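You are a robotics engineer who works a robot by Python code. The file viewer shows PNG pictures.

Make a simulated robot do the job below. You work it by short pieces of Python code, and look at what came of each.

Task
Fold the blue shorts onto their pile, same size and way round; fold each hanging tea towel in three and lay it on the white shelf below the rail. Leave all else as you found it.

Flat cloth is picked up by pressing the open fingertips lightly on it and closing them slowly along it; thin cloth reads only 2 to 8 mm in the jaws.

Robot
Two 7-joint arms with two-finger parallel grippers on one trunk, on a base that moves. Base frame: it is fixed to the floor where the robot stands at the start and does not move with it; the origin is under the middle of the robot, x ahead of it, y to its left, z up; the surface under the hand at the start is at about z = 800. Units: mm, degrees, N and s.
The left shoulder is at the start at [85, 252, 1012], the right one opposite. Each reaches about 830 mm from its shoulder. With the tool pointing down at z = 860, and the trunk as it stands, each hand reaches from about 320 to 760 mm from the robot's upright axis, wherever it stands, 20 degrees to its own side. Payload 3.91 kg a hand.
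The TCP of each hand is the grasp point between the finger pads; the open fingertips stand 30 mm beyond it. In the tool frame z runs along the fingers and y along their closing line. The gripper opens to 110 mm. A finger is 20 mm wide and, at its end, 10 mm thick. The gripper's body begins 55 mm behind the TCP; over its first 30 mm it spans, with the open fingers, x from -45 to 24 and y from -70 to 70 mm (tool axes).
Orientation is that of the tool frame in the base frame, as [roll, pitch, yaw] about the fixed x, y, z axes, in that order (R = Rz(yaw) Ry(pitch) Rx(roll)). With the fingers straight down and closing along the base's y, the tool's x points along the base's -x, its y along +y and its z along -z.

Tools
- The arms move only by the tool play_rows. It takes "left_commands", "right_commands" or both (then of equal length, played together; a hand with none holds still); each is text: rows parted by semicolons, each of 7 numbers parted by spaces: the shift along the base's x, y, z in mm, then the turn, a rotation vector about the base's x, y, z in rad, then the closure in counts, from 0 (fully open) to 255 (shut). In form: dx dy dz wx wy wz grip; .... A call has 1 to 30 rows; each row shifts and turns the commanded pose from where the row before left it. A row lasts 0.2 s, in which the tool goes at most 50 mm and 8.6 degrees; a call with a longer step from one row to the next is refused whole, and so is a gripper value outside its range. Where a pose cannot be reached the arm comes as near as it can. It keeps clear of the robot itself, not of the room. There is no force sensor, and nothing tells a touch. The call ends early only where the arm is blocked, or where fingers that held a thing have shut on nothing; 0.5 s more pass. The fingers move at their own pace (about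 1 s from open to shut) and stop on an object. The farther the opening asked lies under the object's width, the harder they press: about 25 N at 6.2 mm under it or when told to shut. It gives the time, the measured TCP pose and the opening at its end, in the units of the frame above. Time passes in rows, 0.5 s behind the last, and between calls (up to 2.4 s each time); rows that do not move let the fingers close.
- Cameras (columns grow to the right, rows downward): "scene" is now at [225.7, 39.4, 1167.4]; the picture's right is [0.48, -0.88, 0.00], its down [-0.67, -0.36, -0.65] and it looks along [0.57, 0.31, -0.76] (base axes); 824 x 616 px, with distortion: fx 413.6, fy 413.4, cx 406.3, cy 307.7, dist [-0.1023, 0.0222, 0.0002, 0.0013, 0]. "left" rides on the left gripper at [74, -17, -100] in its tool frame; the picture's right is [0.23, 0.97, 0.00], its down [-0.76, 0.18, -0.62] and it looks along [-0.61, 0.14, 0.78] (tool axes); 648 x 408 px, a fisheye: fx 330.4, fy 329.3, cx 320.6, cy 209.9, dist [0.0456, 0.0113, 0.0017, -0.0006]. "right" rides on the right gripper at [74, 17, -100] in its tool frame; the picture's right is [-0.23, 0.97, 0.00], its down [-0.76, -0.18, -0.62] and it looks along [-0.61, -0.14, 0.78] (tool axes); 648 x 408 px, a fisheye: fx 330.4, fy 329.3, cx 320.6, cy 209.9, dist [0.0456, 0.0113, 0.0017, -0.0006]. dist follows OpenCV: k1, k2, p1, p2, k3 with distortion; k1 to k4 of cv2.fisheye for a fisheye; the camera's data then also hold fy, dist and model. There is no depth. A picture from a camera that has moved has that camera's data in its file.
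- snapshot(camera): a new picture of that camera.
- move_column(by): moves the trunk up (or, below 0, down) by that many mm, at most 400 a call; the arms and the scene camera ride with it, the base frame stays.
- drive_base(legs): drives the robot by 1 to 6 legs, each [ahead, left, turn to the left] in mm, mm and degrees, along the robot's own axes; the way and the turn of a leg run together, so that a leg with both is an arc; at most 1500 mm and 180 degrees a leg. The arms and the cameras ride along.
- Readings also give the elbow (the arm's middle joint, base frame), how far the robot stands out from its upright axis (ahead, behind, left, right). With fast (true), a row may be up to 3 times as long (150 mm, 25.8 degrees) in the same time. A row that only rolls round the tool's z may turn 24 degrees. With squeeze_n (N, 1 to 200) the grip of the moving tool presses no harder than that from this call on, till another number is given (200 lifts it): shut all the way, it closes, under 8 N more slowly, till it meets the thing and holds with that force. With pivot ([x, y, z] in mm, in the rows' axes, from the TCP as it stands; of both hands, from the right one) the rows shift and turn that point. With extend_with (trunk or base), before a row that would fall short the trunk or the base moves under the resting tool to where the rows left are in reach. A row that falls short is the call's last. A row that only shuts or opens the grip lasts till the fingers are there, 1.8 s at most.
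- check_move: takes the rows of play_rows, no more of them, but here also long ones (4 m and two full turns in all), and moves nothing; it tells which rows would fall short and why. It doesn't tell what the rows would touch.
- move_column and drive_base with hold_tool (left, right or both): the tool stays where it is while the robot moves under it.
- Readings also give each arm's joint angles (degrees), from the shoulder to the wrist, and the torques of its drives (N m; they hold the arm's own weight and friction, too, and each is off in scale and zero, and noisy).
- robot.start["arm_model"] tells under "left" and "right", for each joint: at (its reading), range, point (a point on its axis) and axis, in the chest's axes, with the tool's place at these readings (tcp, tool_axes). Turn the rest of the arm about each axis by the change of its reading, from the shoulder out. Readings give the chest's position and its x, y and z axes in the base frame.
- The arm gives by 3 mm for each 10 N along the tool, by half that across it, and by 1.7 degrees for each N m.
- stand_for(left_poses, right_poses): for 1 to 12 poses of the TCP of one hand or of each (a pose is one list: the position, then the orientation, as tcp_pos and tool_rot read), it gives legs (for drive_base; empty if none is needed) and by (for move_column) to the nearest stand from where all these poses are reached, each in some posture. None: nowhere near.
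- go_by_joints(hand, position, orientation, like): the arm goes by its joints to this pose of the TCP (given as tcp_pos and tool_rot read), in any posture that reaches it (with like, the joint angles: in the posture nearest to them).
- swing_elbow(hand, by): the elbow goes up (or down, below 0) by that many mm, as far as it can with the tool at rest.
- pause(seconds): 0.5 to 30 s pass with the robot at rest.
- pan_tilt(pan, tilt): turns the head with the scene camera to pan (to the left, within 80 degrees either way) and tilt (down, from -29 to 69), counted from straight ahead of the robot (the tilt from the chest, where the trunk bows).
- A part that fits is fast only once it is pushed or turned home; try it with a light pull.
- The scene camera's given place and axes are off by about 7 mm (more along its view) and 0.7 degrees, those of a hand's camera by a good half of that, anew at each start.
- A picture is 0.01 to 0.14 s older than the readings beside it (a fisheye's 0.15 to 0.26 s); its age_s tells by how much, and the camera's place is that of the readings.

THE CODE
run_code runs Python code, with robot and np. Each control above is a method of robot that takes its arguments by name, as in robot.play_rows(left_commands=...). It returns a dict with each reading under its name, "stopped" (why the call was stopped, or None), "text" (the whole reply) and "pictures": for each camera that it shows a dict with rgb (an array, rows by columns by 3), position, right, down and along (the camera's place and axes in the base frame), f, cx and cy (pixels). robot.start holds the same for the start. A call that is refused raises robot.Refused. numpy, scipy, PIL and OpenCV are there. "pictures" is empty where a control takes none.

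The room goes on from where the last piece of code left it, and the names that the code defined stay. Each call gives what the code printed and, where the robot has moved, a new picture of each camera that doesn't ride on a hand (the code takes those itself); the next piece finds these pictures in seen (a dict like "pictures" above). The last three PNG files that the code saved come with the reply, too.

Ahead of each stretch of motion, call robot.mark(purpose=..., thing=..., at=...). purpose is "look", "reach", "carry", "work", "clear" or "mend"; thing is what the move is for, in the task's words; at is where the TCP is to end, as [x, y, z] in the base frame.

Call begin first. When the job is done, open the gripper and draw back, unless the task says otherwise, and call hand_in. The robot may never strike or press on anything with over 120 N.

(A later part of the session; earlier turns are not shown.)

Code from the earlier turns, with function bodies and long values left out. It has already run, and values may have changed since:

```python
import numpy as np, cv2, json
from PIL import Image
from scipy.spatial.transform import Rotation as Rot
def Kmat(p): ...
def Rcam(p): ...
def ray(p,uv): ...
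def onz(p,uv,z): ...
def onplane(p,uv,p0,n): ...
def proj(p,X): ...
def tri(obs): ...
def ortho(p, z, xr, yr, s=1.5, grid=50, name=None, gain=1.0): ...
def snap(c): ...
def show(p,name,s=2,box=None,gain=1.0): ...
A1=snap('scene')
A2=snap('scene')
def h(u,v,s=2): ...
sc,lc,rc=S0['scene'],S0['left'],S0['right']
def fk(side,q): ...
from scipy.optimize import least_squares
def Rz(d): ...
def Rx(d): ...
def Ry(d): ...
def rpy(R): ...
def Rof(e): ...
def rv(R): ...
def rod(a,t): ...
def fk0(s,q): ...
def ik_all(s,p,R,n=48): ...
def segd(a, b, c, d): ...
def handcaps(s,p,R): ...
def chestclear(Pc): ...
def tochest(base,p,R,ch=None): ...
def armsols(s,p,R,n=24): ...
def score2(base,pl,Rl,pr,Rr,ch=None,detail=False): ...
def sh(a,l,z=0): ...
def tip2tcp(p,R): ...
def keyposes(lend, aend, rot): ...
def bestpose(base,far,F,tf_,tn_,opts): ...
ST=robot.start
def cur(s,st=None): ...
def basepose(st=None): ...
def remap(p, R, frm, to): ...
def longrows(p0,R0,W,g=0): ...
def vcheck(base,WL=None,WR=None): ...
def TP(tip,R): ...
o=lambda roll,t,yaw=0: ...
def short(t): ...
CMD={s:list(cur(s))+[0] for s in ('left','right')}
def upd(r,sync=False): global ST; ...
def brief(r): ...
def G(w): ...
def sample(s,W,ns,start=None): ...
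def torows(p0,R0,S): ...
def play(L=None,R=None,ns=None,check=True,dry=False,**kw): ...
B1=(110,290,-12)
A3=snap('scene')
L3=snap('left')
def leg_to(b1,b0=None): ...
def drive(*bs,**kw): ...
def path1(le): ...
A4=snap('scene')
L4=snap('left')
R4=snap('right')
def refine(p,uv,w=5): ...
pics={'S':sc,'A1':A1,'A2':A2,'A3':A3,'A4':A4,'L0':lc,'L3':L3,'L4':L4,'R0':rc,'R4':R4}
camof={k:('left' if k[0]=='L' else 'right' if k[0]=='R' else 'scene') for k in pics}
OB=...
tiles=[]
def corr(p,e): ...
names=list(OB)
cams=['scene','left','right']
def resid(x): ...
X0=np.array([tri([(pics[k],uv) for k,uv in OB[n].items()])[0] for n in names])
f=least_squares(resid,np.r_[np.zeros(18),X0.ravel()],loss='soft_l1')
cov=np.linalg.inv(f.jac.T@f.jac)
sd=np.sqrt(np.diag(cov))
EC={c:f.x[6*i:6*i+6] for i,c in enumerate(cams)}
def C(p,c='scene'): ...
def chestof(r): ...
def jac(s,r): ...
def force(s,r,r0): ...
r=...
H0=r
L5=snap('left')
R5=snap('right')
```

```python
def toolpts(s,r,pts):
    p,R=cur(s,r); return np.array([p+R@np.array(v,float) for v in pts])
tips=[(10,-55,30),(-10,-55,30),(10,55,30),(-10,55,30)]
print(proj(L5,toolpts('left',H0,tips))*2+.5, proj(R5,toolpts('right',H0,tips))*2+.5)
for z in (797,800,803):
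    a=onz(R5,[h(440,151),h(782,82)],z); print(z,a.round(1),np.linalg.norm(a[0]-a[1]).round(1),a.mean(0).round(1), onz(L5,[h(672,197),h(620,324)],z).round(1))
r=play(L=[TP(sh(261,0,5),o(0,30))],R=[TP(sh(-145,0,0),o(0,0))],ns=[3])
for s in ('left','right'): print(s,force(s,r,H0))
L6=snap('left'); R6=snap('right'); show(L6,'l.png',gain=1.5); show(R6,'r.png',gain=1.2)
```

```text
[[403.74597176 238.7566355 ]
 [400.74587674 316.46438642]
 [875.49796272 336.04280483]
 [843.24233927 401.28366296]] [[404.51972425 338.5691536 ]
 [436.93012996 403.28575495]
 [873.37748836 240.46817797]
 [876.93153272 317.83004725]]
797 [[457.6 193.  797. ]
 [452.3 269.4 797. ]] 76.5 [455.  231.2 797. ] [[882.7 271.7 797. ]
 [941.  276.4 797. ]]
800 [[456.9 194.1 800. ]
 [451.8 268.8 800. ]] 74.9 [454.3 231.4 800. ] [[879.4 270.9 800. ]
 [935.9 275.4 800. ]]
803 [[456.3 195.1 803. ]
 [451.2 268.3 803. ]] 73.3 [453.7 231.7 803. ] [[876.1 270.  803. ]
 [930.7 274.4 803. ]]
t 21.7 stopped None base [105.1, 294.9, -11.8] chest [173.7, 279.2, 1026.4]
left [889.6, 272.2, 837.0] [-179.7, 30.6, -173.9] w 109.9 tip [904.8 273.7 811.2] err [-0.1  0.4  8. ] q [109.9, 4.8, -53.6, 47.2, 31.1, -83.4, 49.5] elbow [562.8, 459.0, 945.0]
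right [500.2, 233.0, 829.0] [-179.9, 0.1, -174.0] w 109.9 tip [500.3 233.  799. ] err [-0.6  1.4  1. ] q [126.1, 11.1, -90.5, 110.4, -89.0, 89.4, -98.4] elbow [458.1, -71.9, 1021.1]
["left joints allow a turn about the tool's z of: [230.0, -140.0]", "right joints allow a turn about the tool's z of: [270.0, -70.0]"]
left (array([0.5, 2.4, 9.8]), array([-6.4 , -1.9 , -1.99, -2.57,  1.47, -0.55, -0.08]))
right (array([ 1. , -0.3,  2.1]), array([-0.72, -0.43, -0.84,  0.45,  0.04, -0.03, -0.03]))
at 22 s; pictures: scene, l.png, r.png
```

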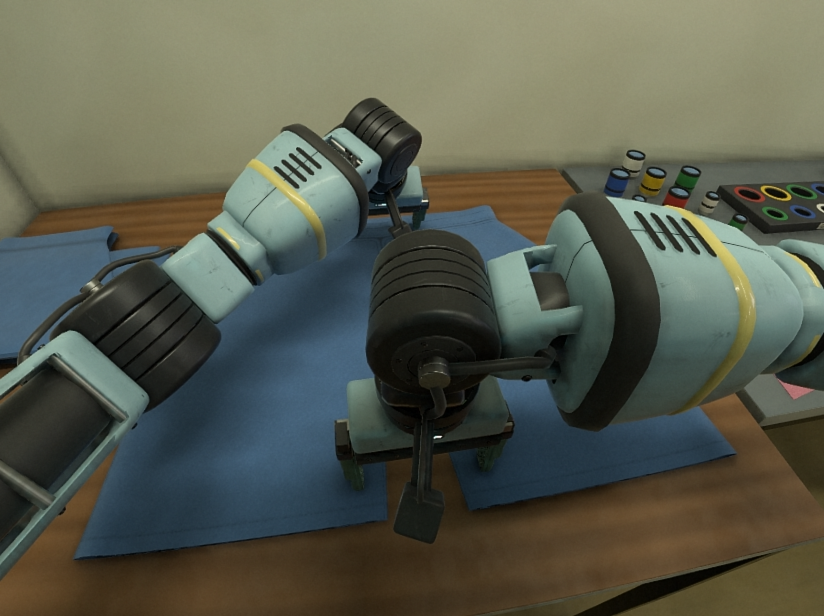

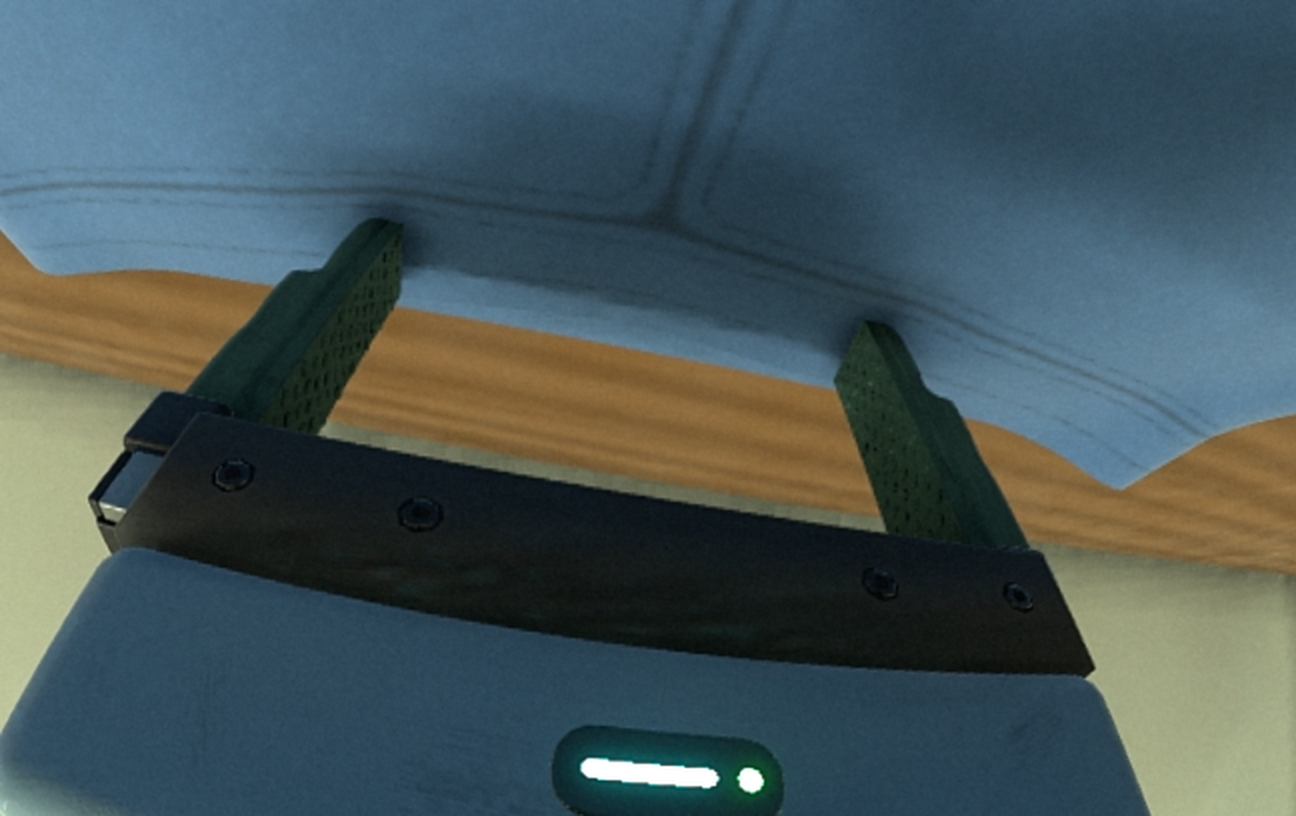

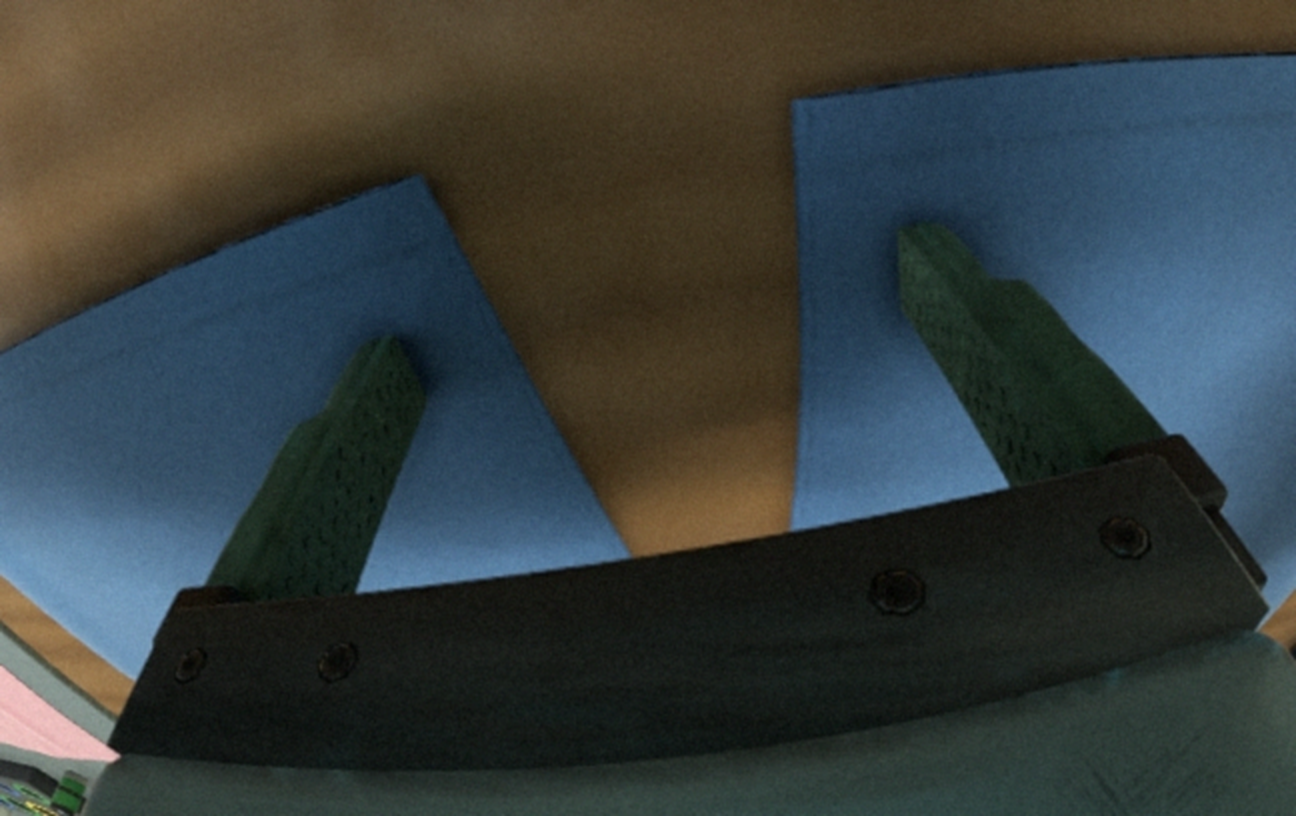

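```python
robot.mark(purpose='work',thing='pinch the middle line of the blue shorts',at=[float(v) for v in CMD['right'][0]])
pl,Rl,_=CMD['left']; pr,Rr,_=CMD['right']
r=play(L=[(pl+[0,0,1],Rl,0),(pl+[0,0,1],Rl,255),(pl+[0,0,1],Rl,255)],R=[(pr-[0,0,3.5],Rr,0),(pr-[0,0,3.5],Rr,255),(pr-[0,0,3.5],Rr,255)],ns=[2,12,1])
for s in ('left','right'): print(s,force(s,r,H0))
def hands(gl=1.5,gr=1.2):
    a=snap('left'); b=snap('right'); show(a,'l.png',gain=gl); show(b,'r.png',gain=gr); return a,b
L7,R7=hands()
```

```text
t 31.9 stopped None base [105.1, 294.9, -11.8] chest [173.8, 279.2, 1026.3]
left [889.2, 271.3, 837.0] [-179.5, 30.7, -174.3] w 6.3 tip [904.5 272.6 811.2] err [-0.5 -0.5  7. ] q [109.6, 5.0, -53.4, 47.9, 31.1, -83.4, 49.3] elbow [562.8, 461.0, 944.1]
right [500.7, 233.3, 828.8] [180.0, 0.4, -173.9] w 0.4 tip [500.9 233.3 798.8] err [-0.1  1.7  4.3] q [126.0, 11.1, -90.4, 110.5, -89.4, 89.4, -98.5] elbow [458.0, -72.9, 1021.0]
["left joints allow a turn about the tool's z of: [230.0, -140.0]", "right joints allow a turn about the tool's z of: [270.0, -70.0]"]
left (array([-0.5, -0.3,  8. ]), array([-5.17,  0.39, -1.62, -2.7 ,  0.97, -0.6 , -0.03]))
right (array([1.7, 1.3, 8.8]), array([-2.84, -0.13, -3.49,  0.54,  0.26,  0.42, -0.1 ]))
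at 32 s; pictures: scene, l.png, r.png
```

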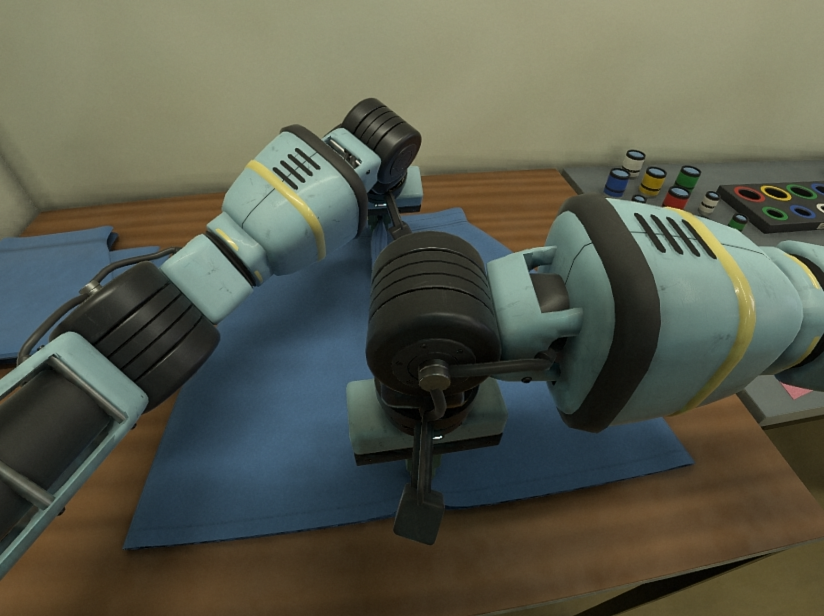

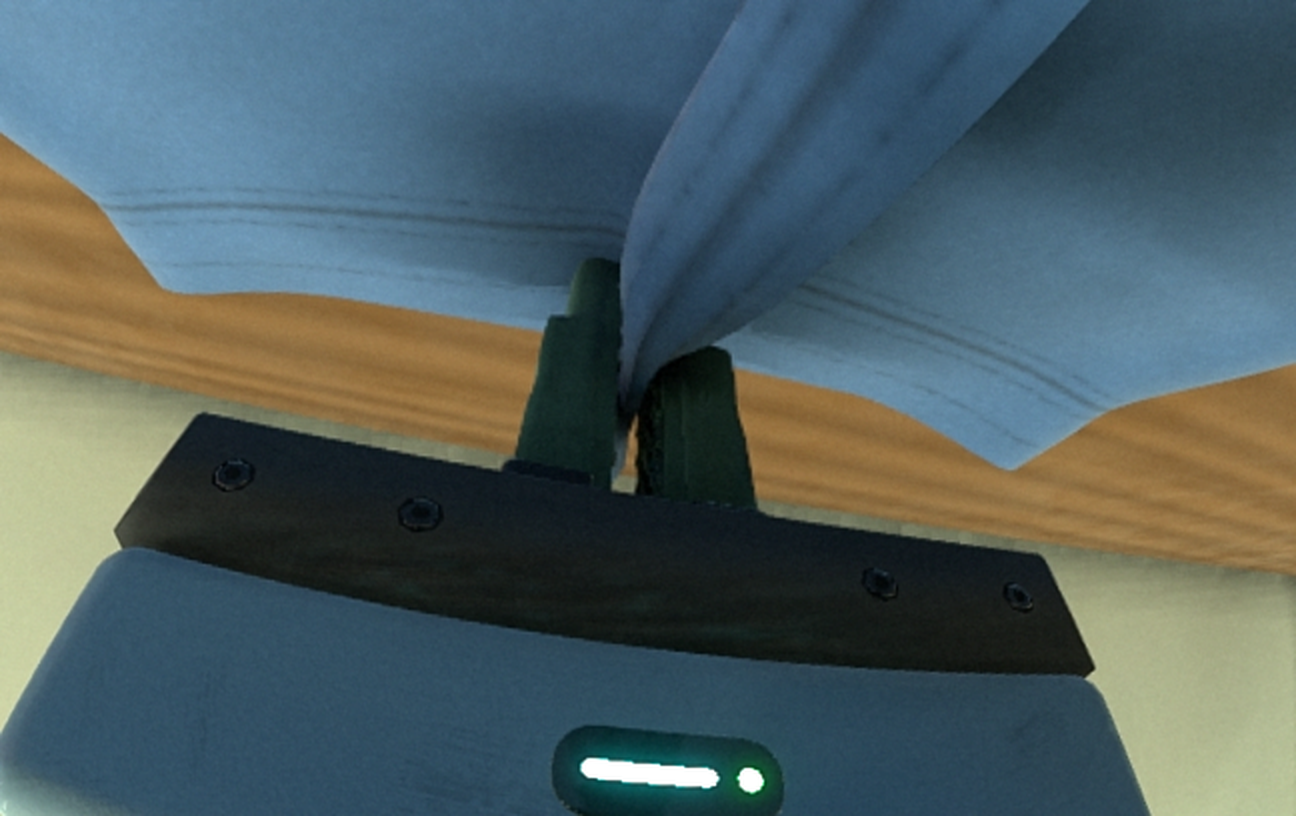

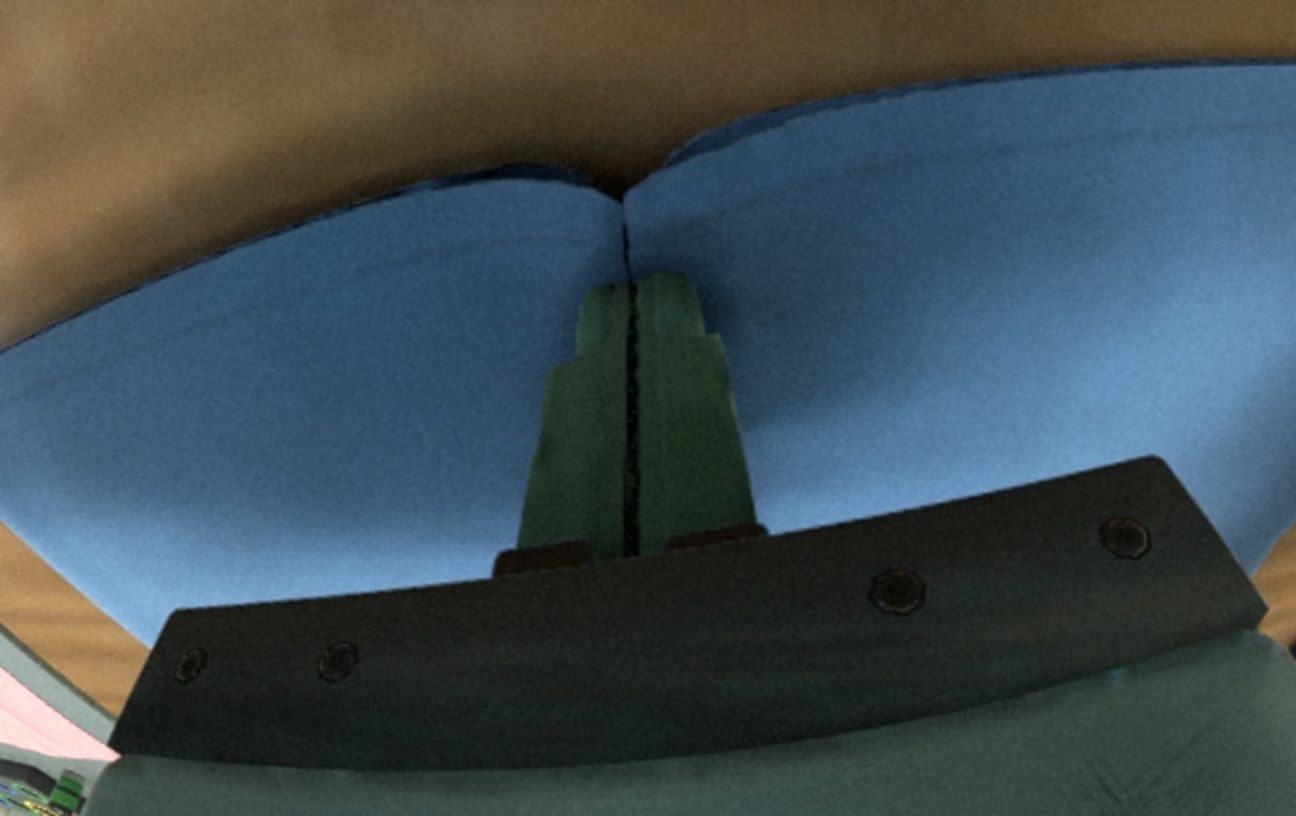

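```python
robot.mark(purpose='mend',thing='pinch the inner leg seams of the blue shorts',at=[float(v) for v in TP(sh(-140,0,0),o(0,0))[0]])
r=play(R=[TP(sh(-144,0,14),o(0,0))+(255,),TP(sh(-140,0,20),o(0,0))+(0,),TP(sh(-140,0,17),o(0,0))+(0,)],ns=[2,3,3])
L8,R8=hands()
```

```text
t 34.2 stopped None base [105.1, 294.9, -11.8] chest [174.0, 279.1, 1026.3]
left [889.3, 271.3, 837.0] [-179.5, 30.7, -174.3] w 6.3 tip [904.6 272.6 811.2] err [-0.4 -0.5  7. ] q [109.6, 5.0, -53.4, 47.9, 31.1, -83.4, 49.3] elbow [562.8, 461.0, 944.1]
right [505.9, 232.9, 845.5] [-179.9, -0.1, -173.9] w 109.5 tip [505.9 232.8 815.5] err [0.2 0.8 0.5] q [127.3, 10.9, -88.8, 109.0, -87.2, 91.0, -99.7] elbow [458.1, -70.8, 1029.0]
["right joints allow a turn about the tool's z of: [270.0, -70.0]"]
at 34 s; pictures: scene, l.png, r.png
```

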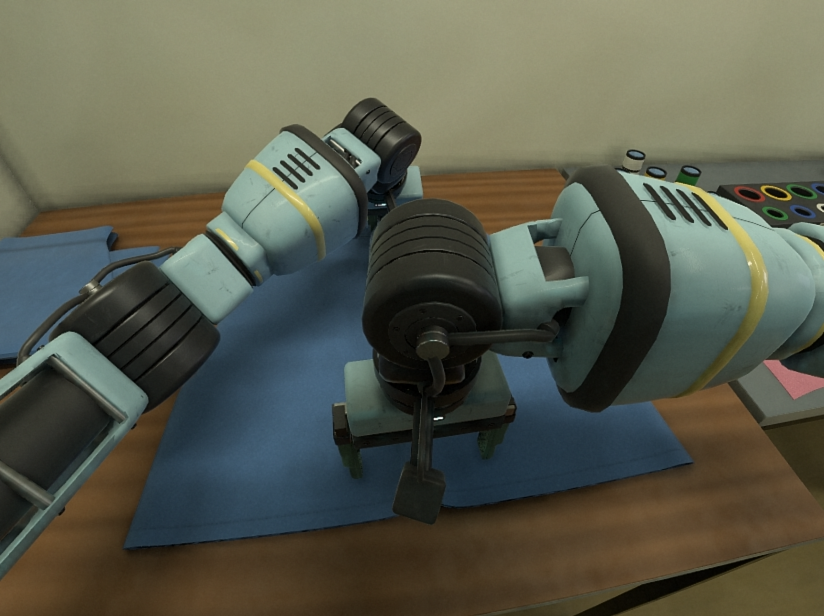

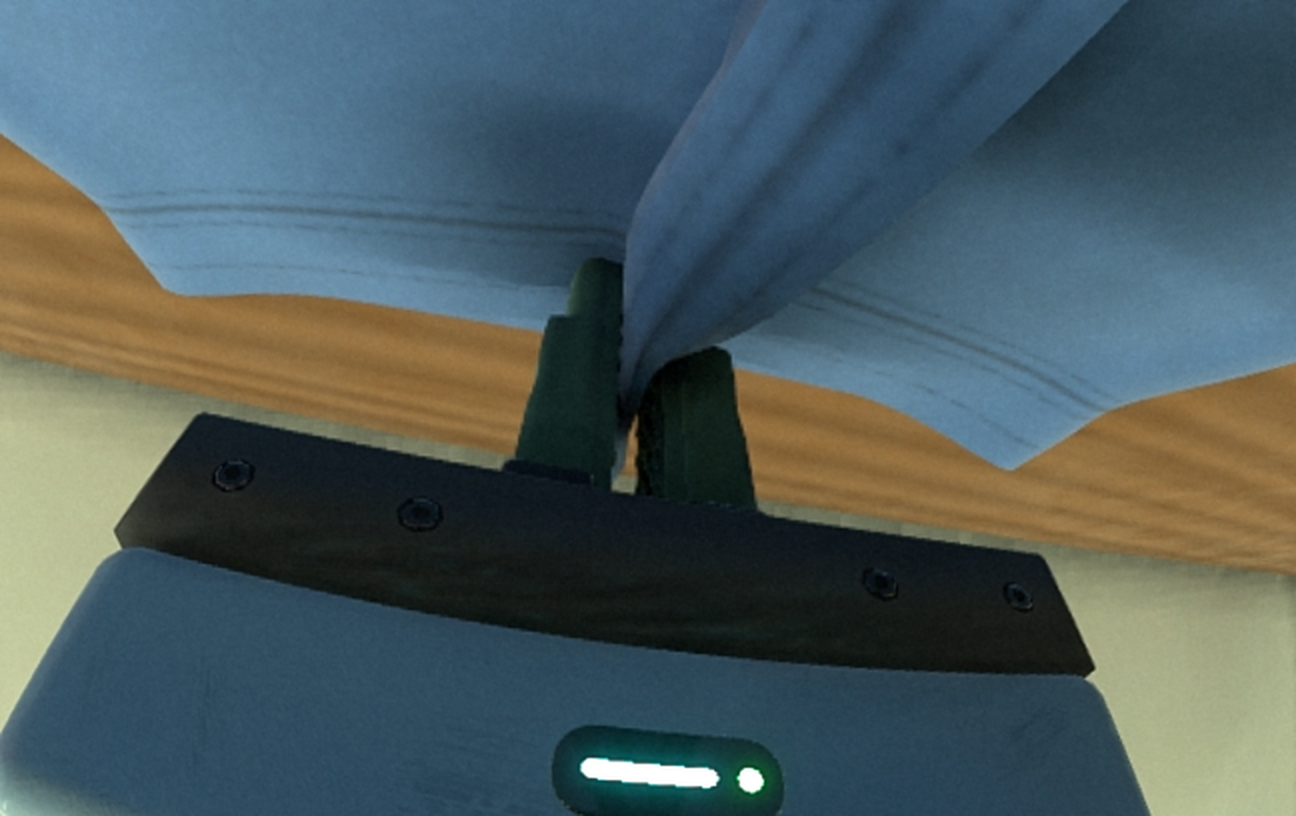

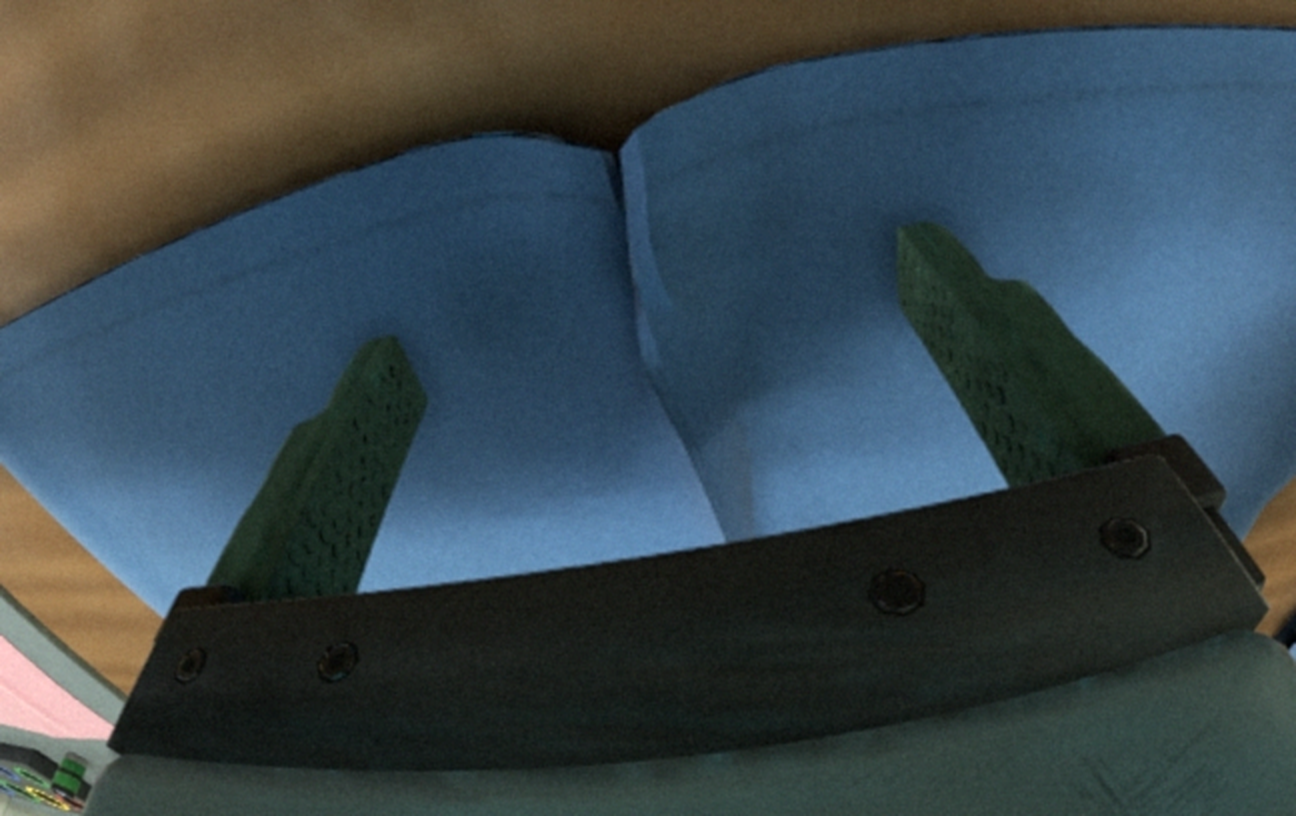

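```python
pr,Rr=TP(sh(-143,0,-4),o(0,0))
r=play(R=[(pr+[0,0,8],Rr,G(95)),(pr,Rr,G(95)),(pr,Rr,G(95)),(pr,Rr,255)],ns=[2,2,1,7])
for s in ('left','right'): print(s,force(s,r,H0))
L9,R9=hands()
```

```text
t 38.7 stopped None base [105.1, 294.9, -11.8] chest [173.7, 279.1, 1026.3]
left [889.2, 271.3, 837.0] [-179.5, 30.7, -174.3] w 6.3 tip [904.5 272.6 811.2] err [-0.5 -0.5  7. ] q [109.6, 5.0, -53.4, 47.8, 31.1, -83.4, 49.3] elbow [562.8, 461.0, 944.1]
right [503.4, 233.0, 828.5] [179.9, 0.6, -174.4] w 4.4 tip [503.7 233.1 798.5] err [0.6 1.2 4.5] q [125.7, 11.2, -90.1, 110.1, -89.8, 89.6, -98.5] elbow [458.0, -73.1, 1019.0]
["right joints allow a turn about the tool's z of: [270.0, -70.0]"]
left (array([-0. , -0.3,  8.1]), array([-5.37,  0.36, -1.84, -2.49,  0.94, -0.65, -0.04]))
right (array([ 1.6,  1.1, 10.1]), array([-3.2 , -0.03, -3.96,  0.57,  0.34,  0.08, -0.03]))
at 39 s; pictures: scene, l.png, r.png
```

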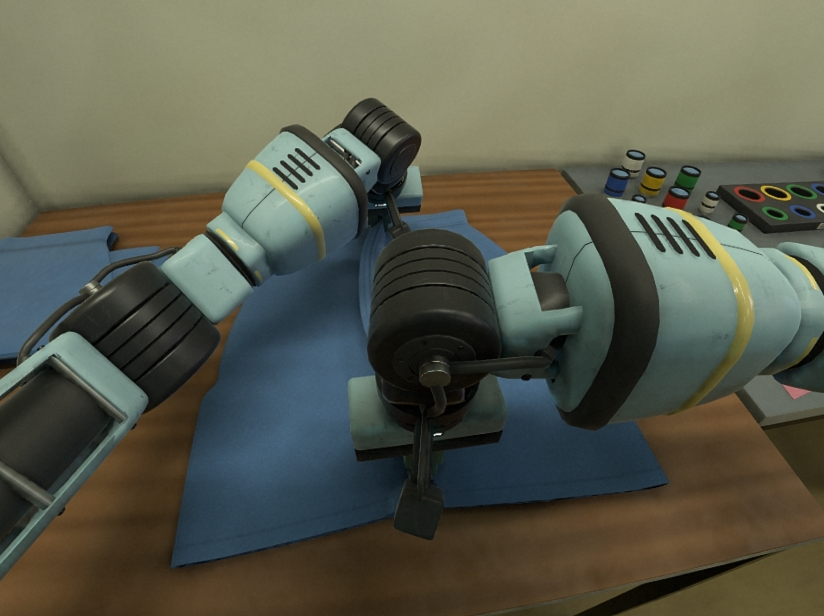

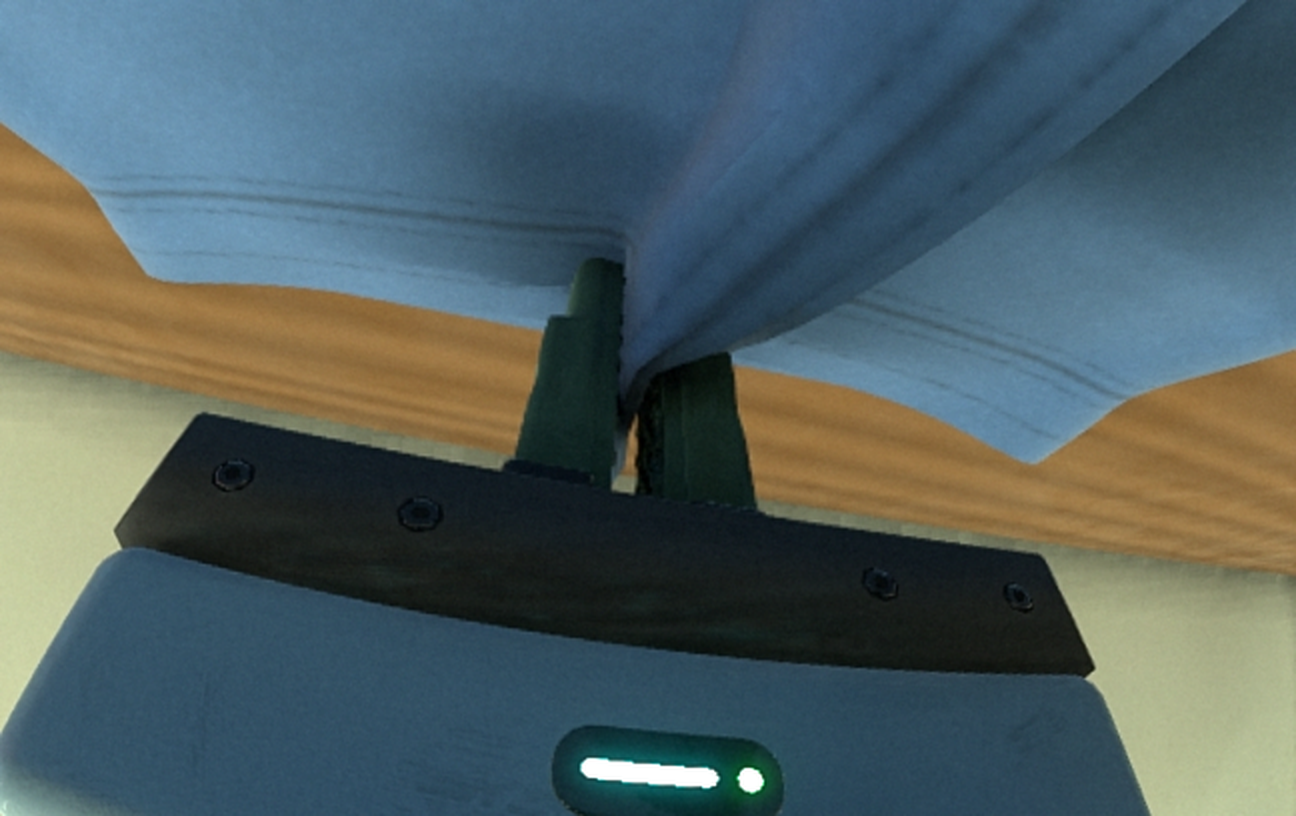

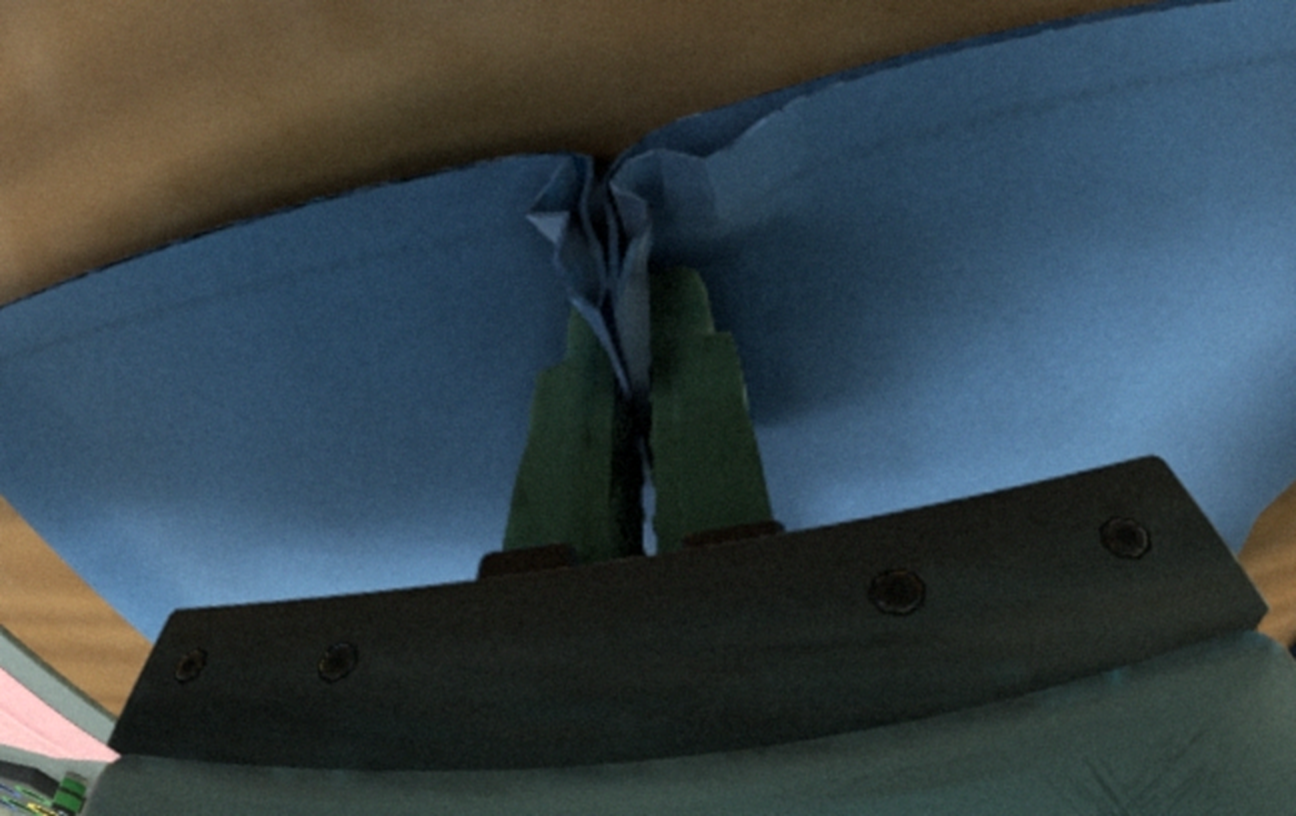

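```python
def pair(ln,zn,lf,zf,an=-143,dist=402):
    af=an+np.sqrt(dist**2-(lf-ln)**2-(zf-zn)**2)
    return sh(an,ln,zn),sh(af,lf,zf)
K=[(pair(-15,45,-5,68),o(3,0),o(0,34)),(pair(-70,125,-30,165),o(12,0),o(0,43)),
   (pair(-140,205,-65,250),o(22,0),o(0,52)),(pair(-190,232,-95,278),o(28,0),o(0,56)),
   (pair(-140,165,-65,205),o(18,0),o(0,50)),(pair(-60,85,0,110),o(4,0),o(-8,42)),(pair(25,18,70,28),o(-20,0),o(-25,32))]
PL=[TP(k[0][1],k[2])+(255,) for k in K]; PR=[TP(k[0][0],k[1])+(255,) for k in K]
print(vcheck(None,[p[:2] for p in PL],[p[:2] for p in PR]))
robot.mark(purpose='work',thing='fold the blue shorts along their middle line',at=[float(v) for v in PR[3][0]])
r=play(L=PL[:2],R=PR[:2],ns=[4,5])
L10,R10=hands()
```

```text
every row is in reach
t 41.8 stopped None base [105.1, 294.9, -11.8] chest [175.7, 278.8, 1023.3]
left [882.0, 241.6, 984.8] [-179.9, 43.0, -174.2] w 5.9 tip [902.4 243.6 962.9] err [ 0.6  0.8 -0.1] q [121.2, 2.9, -54.5, 53.4, 27.5, -90.3, 52.4] elbow [567.9, 447.0, 1006.0]
right [510.8, 157.2, 952.0] [168.0, -0.1, -174.0] w 4.4 tip [510.1 163.4 922.7] err [ 0.2  1.2 -0.3] q [131.6, 27.9, -74.7, 112.6, -73.0, 93.3, -110.0] elbow [411.8, -160.9, 1054.9]
["left joints allow a turn about the tool's z of: [240.0, -140.0]", "right joints allow a turn about the tool's z of: [300.0, -60.0]"]
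at 42 s; pictures: scene, l.png, r.png
```

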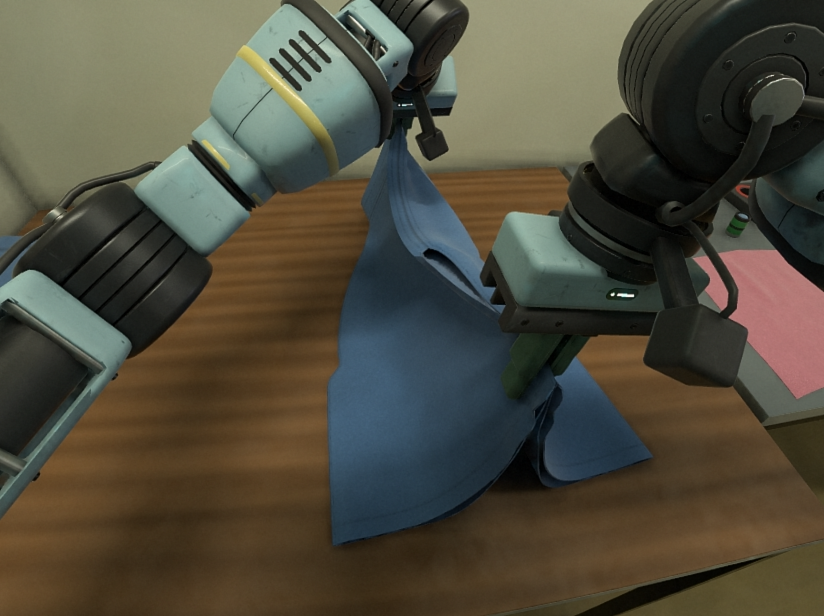

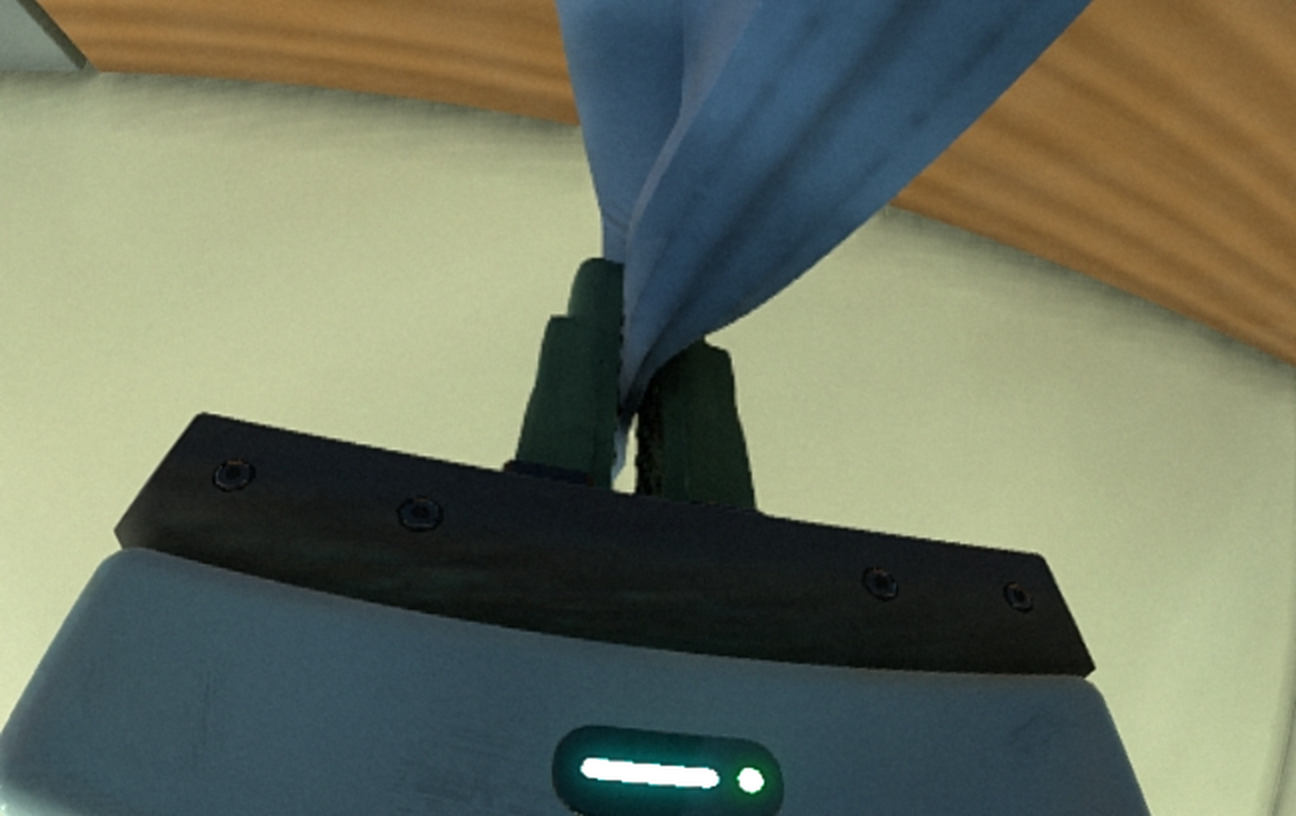

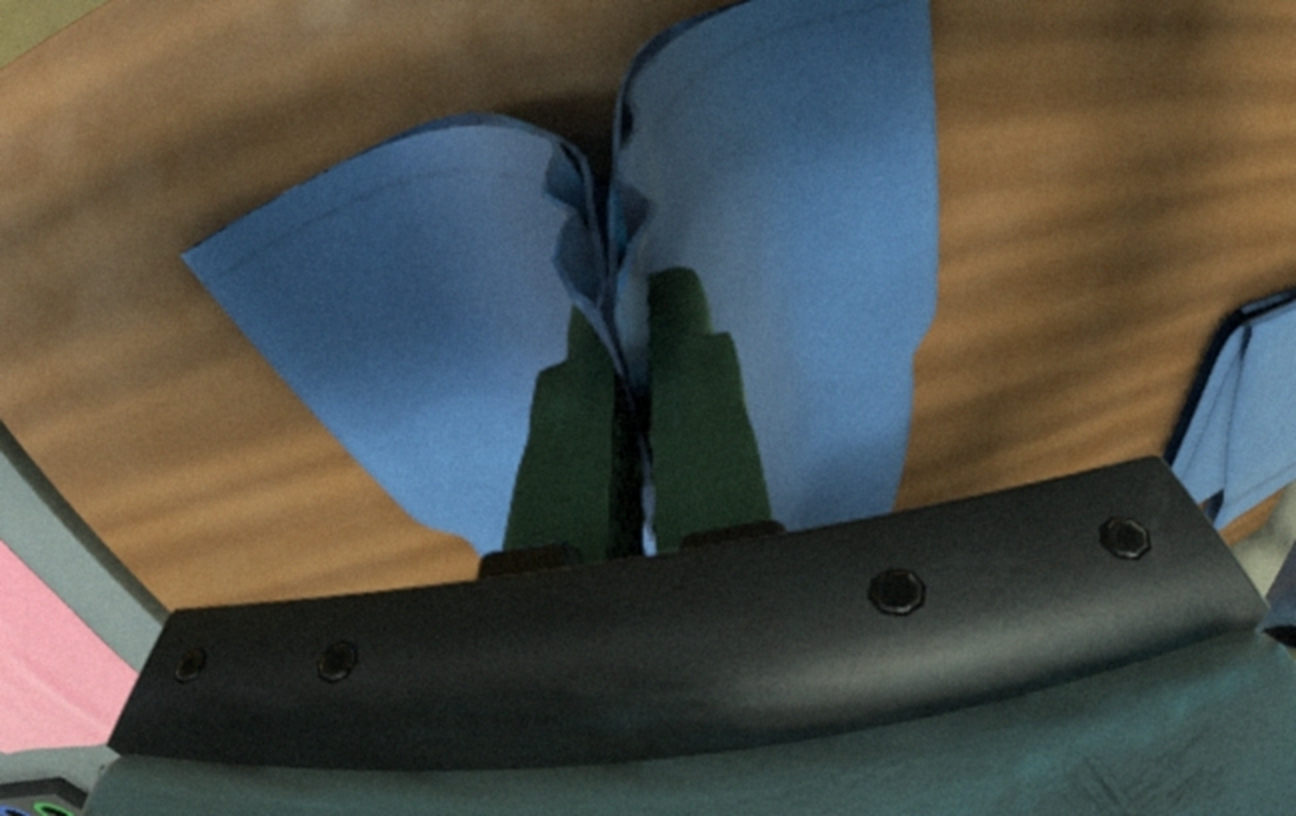

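```python
r=play(L=PL[2:4],R=PR[2:4],ns=[4,4])
L11,R11=hands()
A5=snap('scene'); show(A5,'s.png',gain=1.3)
```

```text
t 44.0 stopped None base [105.1, 294.9, -11.8] chest [175.0, 279.2, 1026.4]
left [874.0, 175.0, 1092.5] [179.7, 55.6, -174.6] w 5.9 tip [ 898.6  177.5 1075.6] err [ 0.4  0.4 -0.3] q [133.2, -10.0, -56.1, 36.7, 20.8, -83.6, 52.8] elbow [535.8, 376.9, 1077.9]
right [523.6, 29.6, 1056.0] [152.2, 0.0, -174.2] w 4.4 tip [ 522.2   43.5 1029.5] err [-0.1  0.8 -0.5] q [131.2, 44.9, -60.9, 101.0, -57.4, 101.2, -129.2] elbow [341.1, -233.9, 1056.9]
["left joints allow a turn about the tool's z of: [230.0, -100.0]", "right joints allow a turn about the tool's z of: [320.0, -50.0]"]
at 46 s; pictures: scene, l.png, r.png, s.png
```

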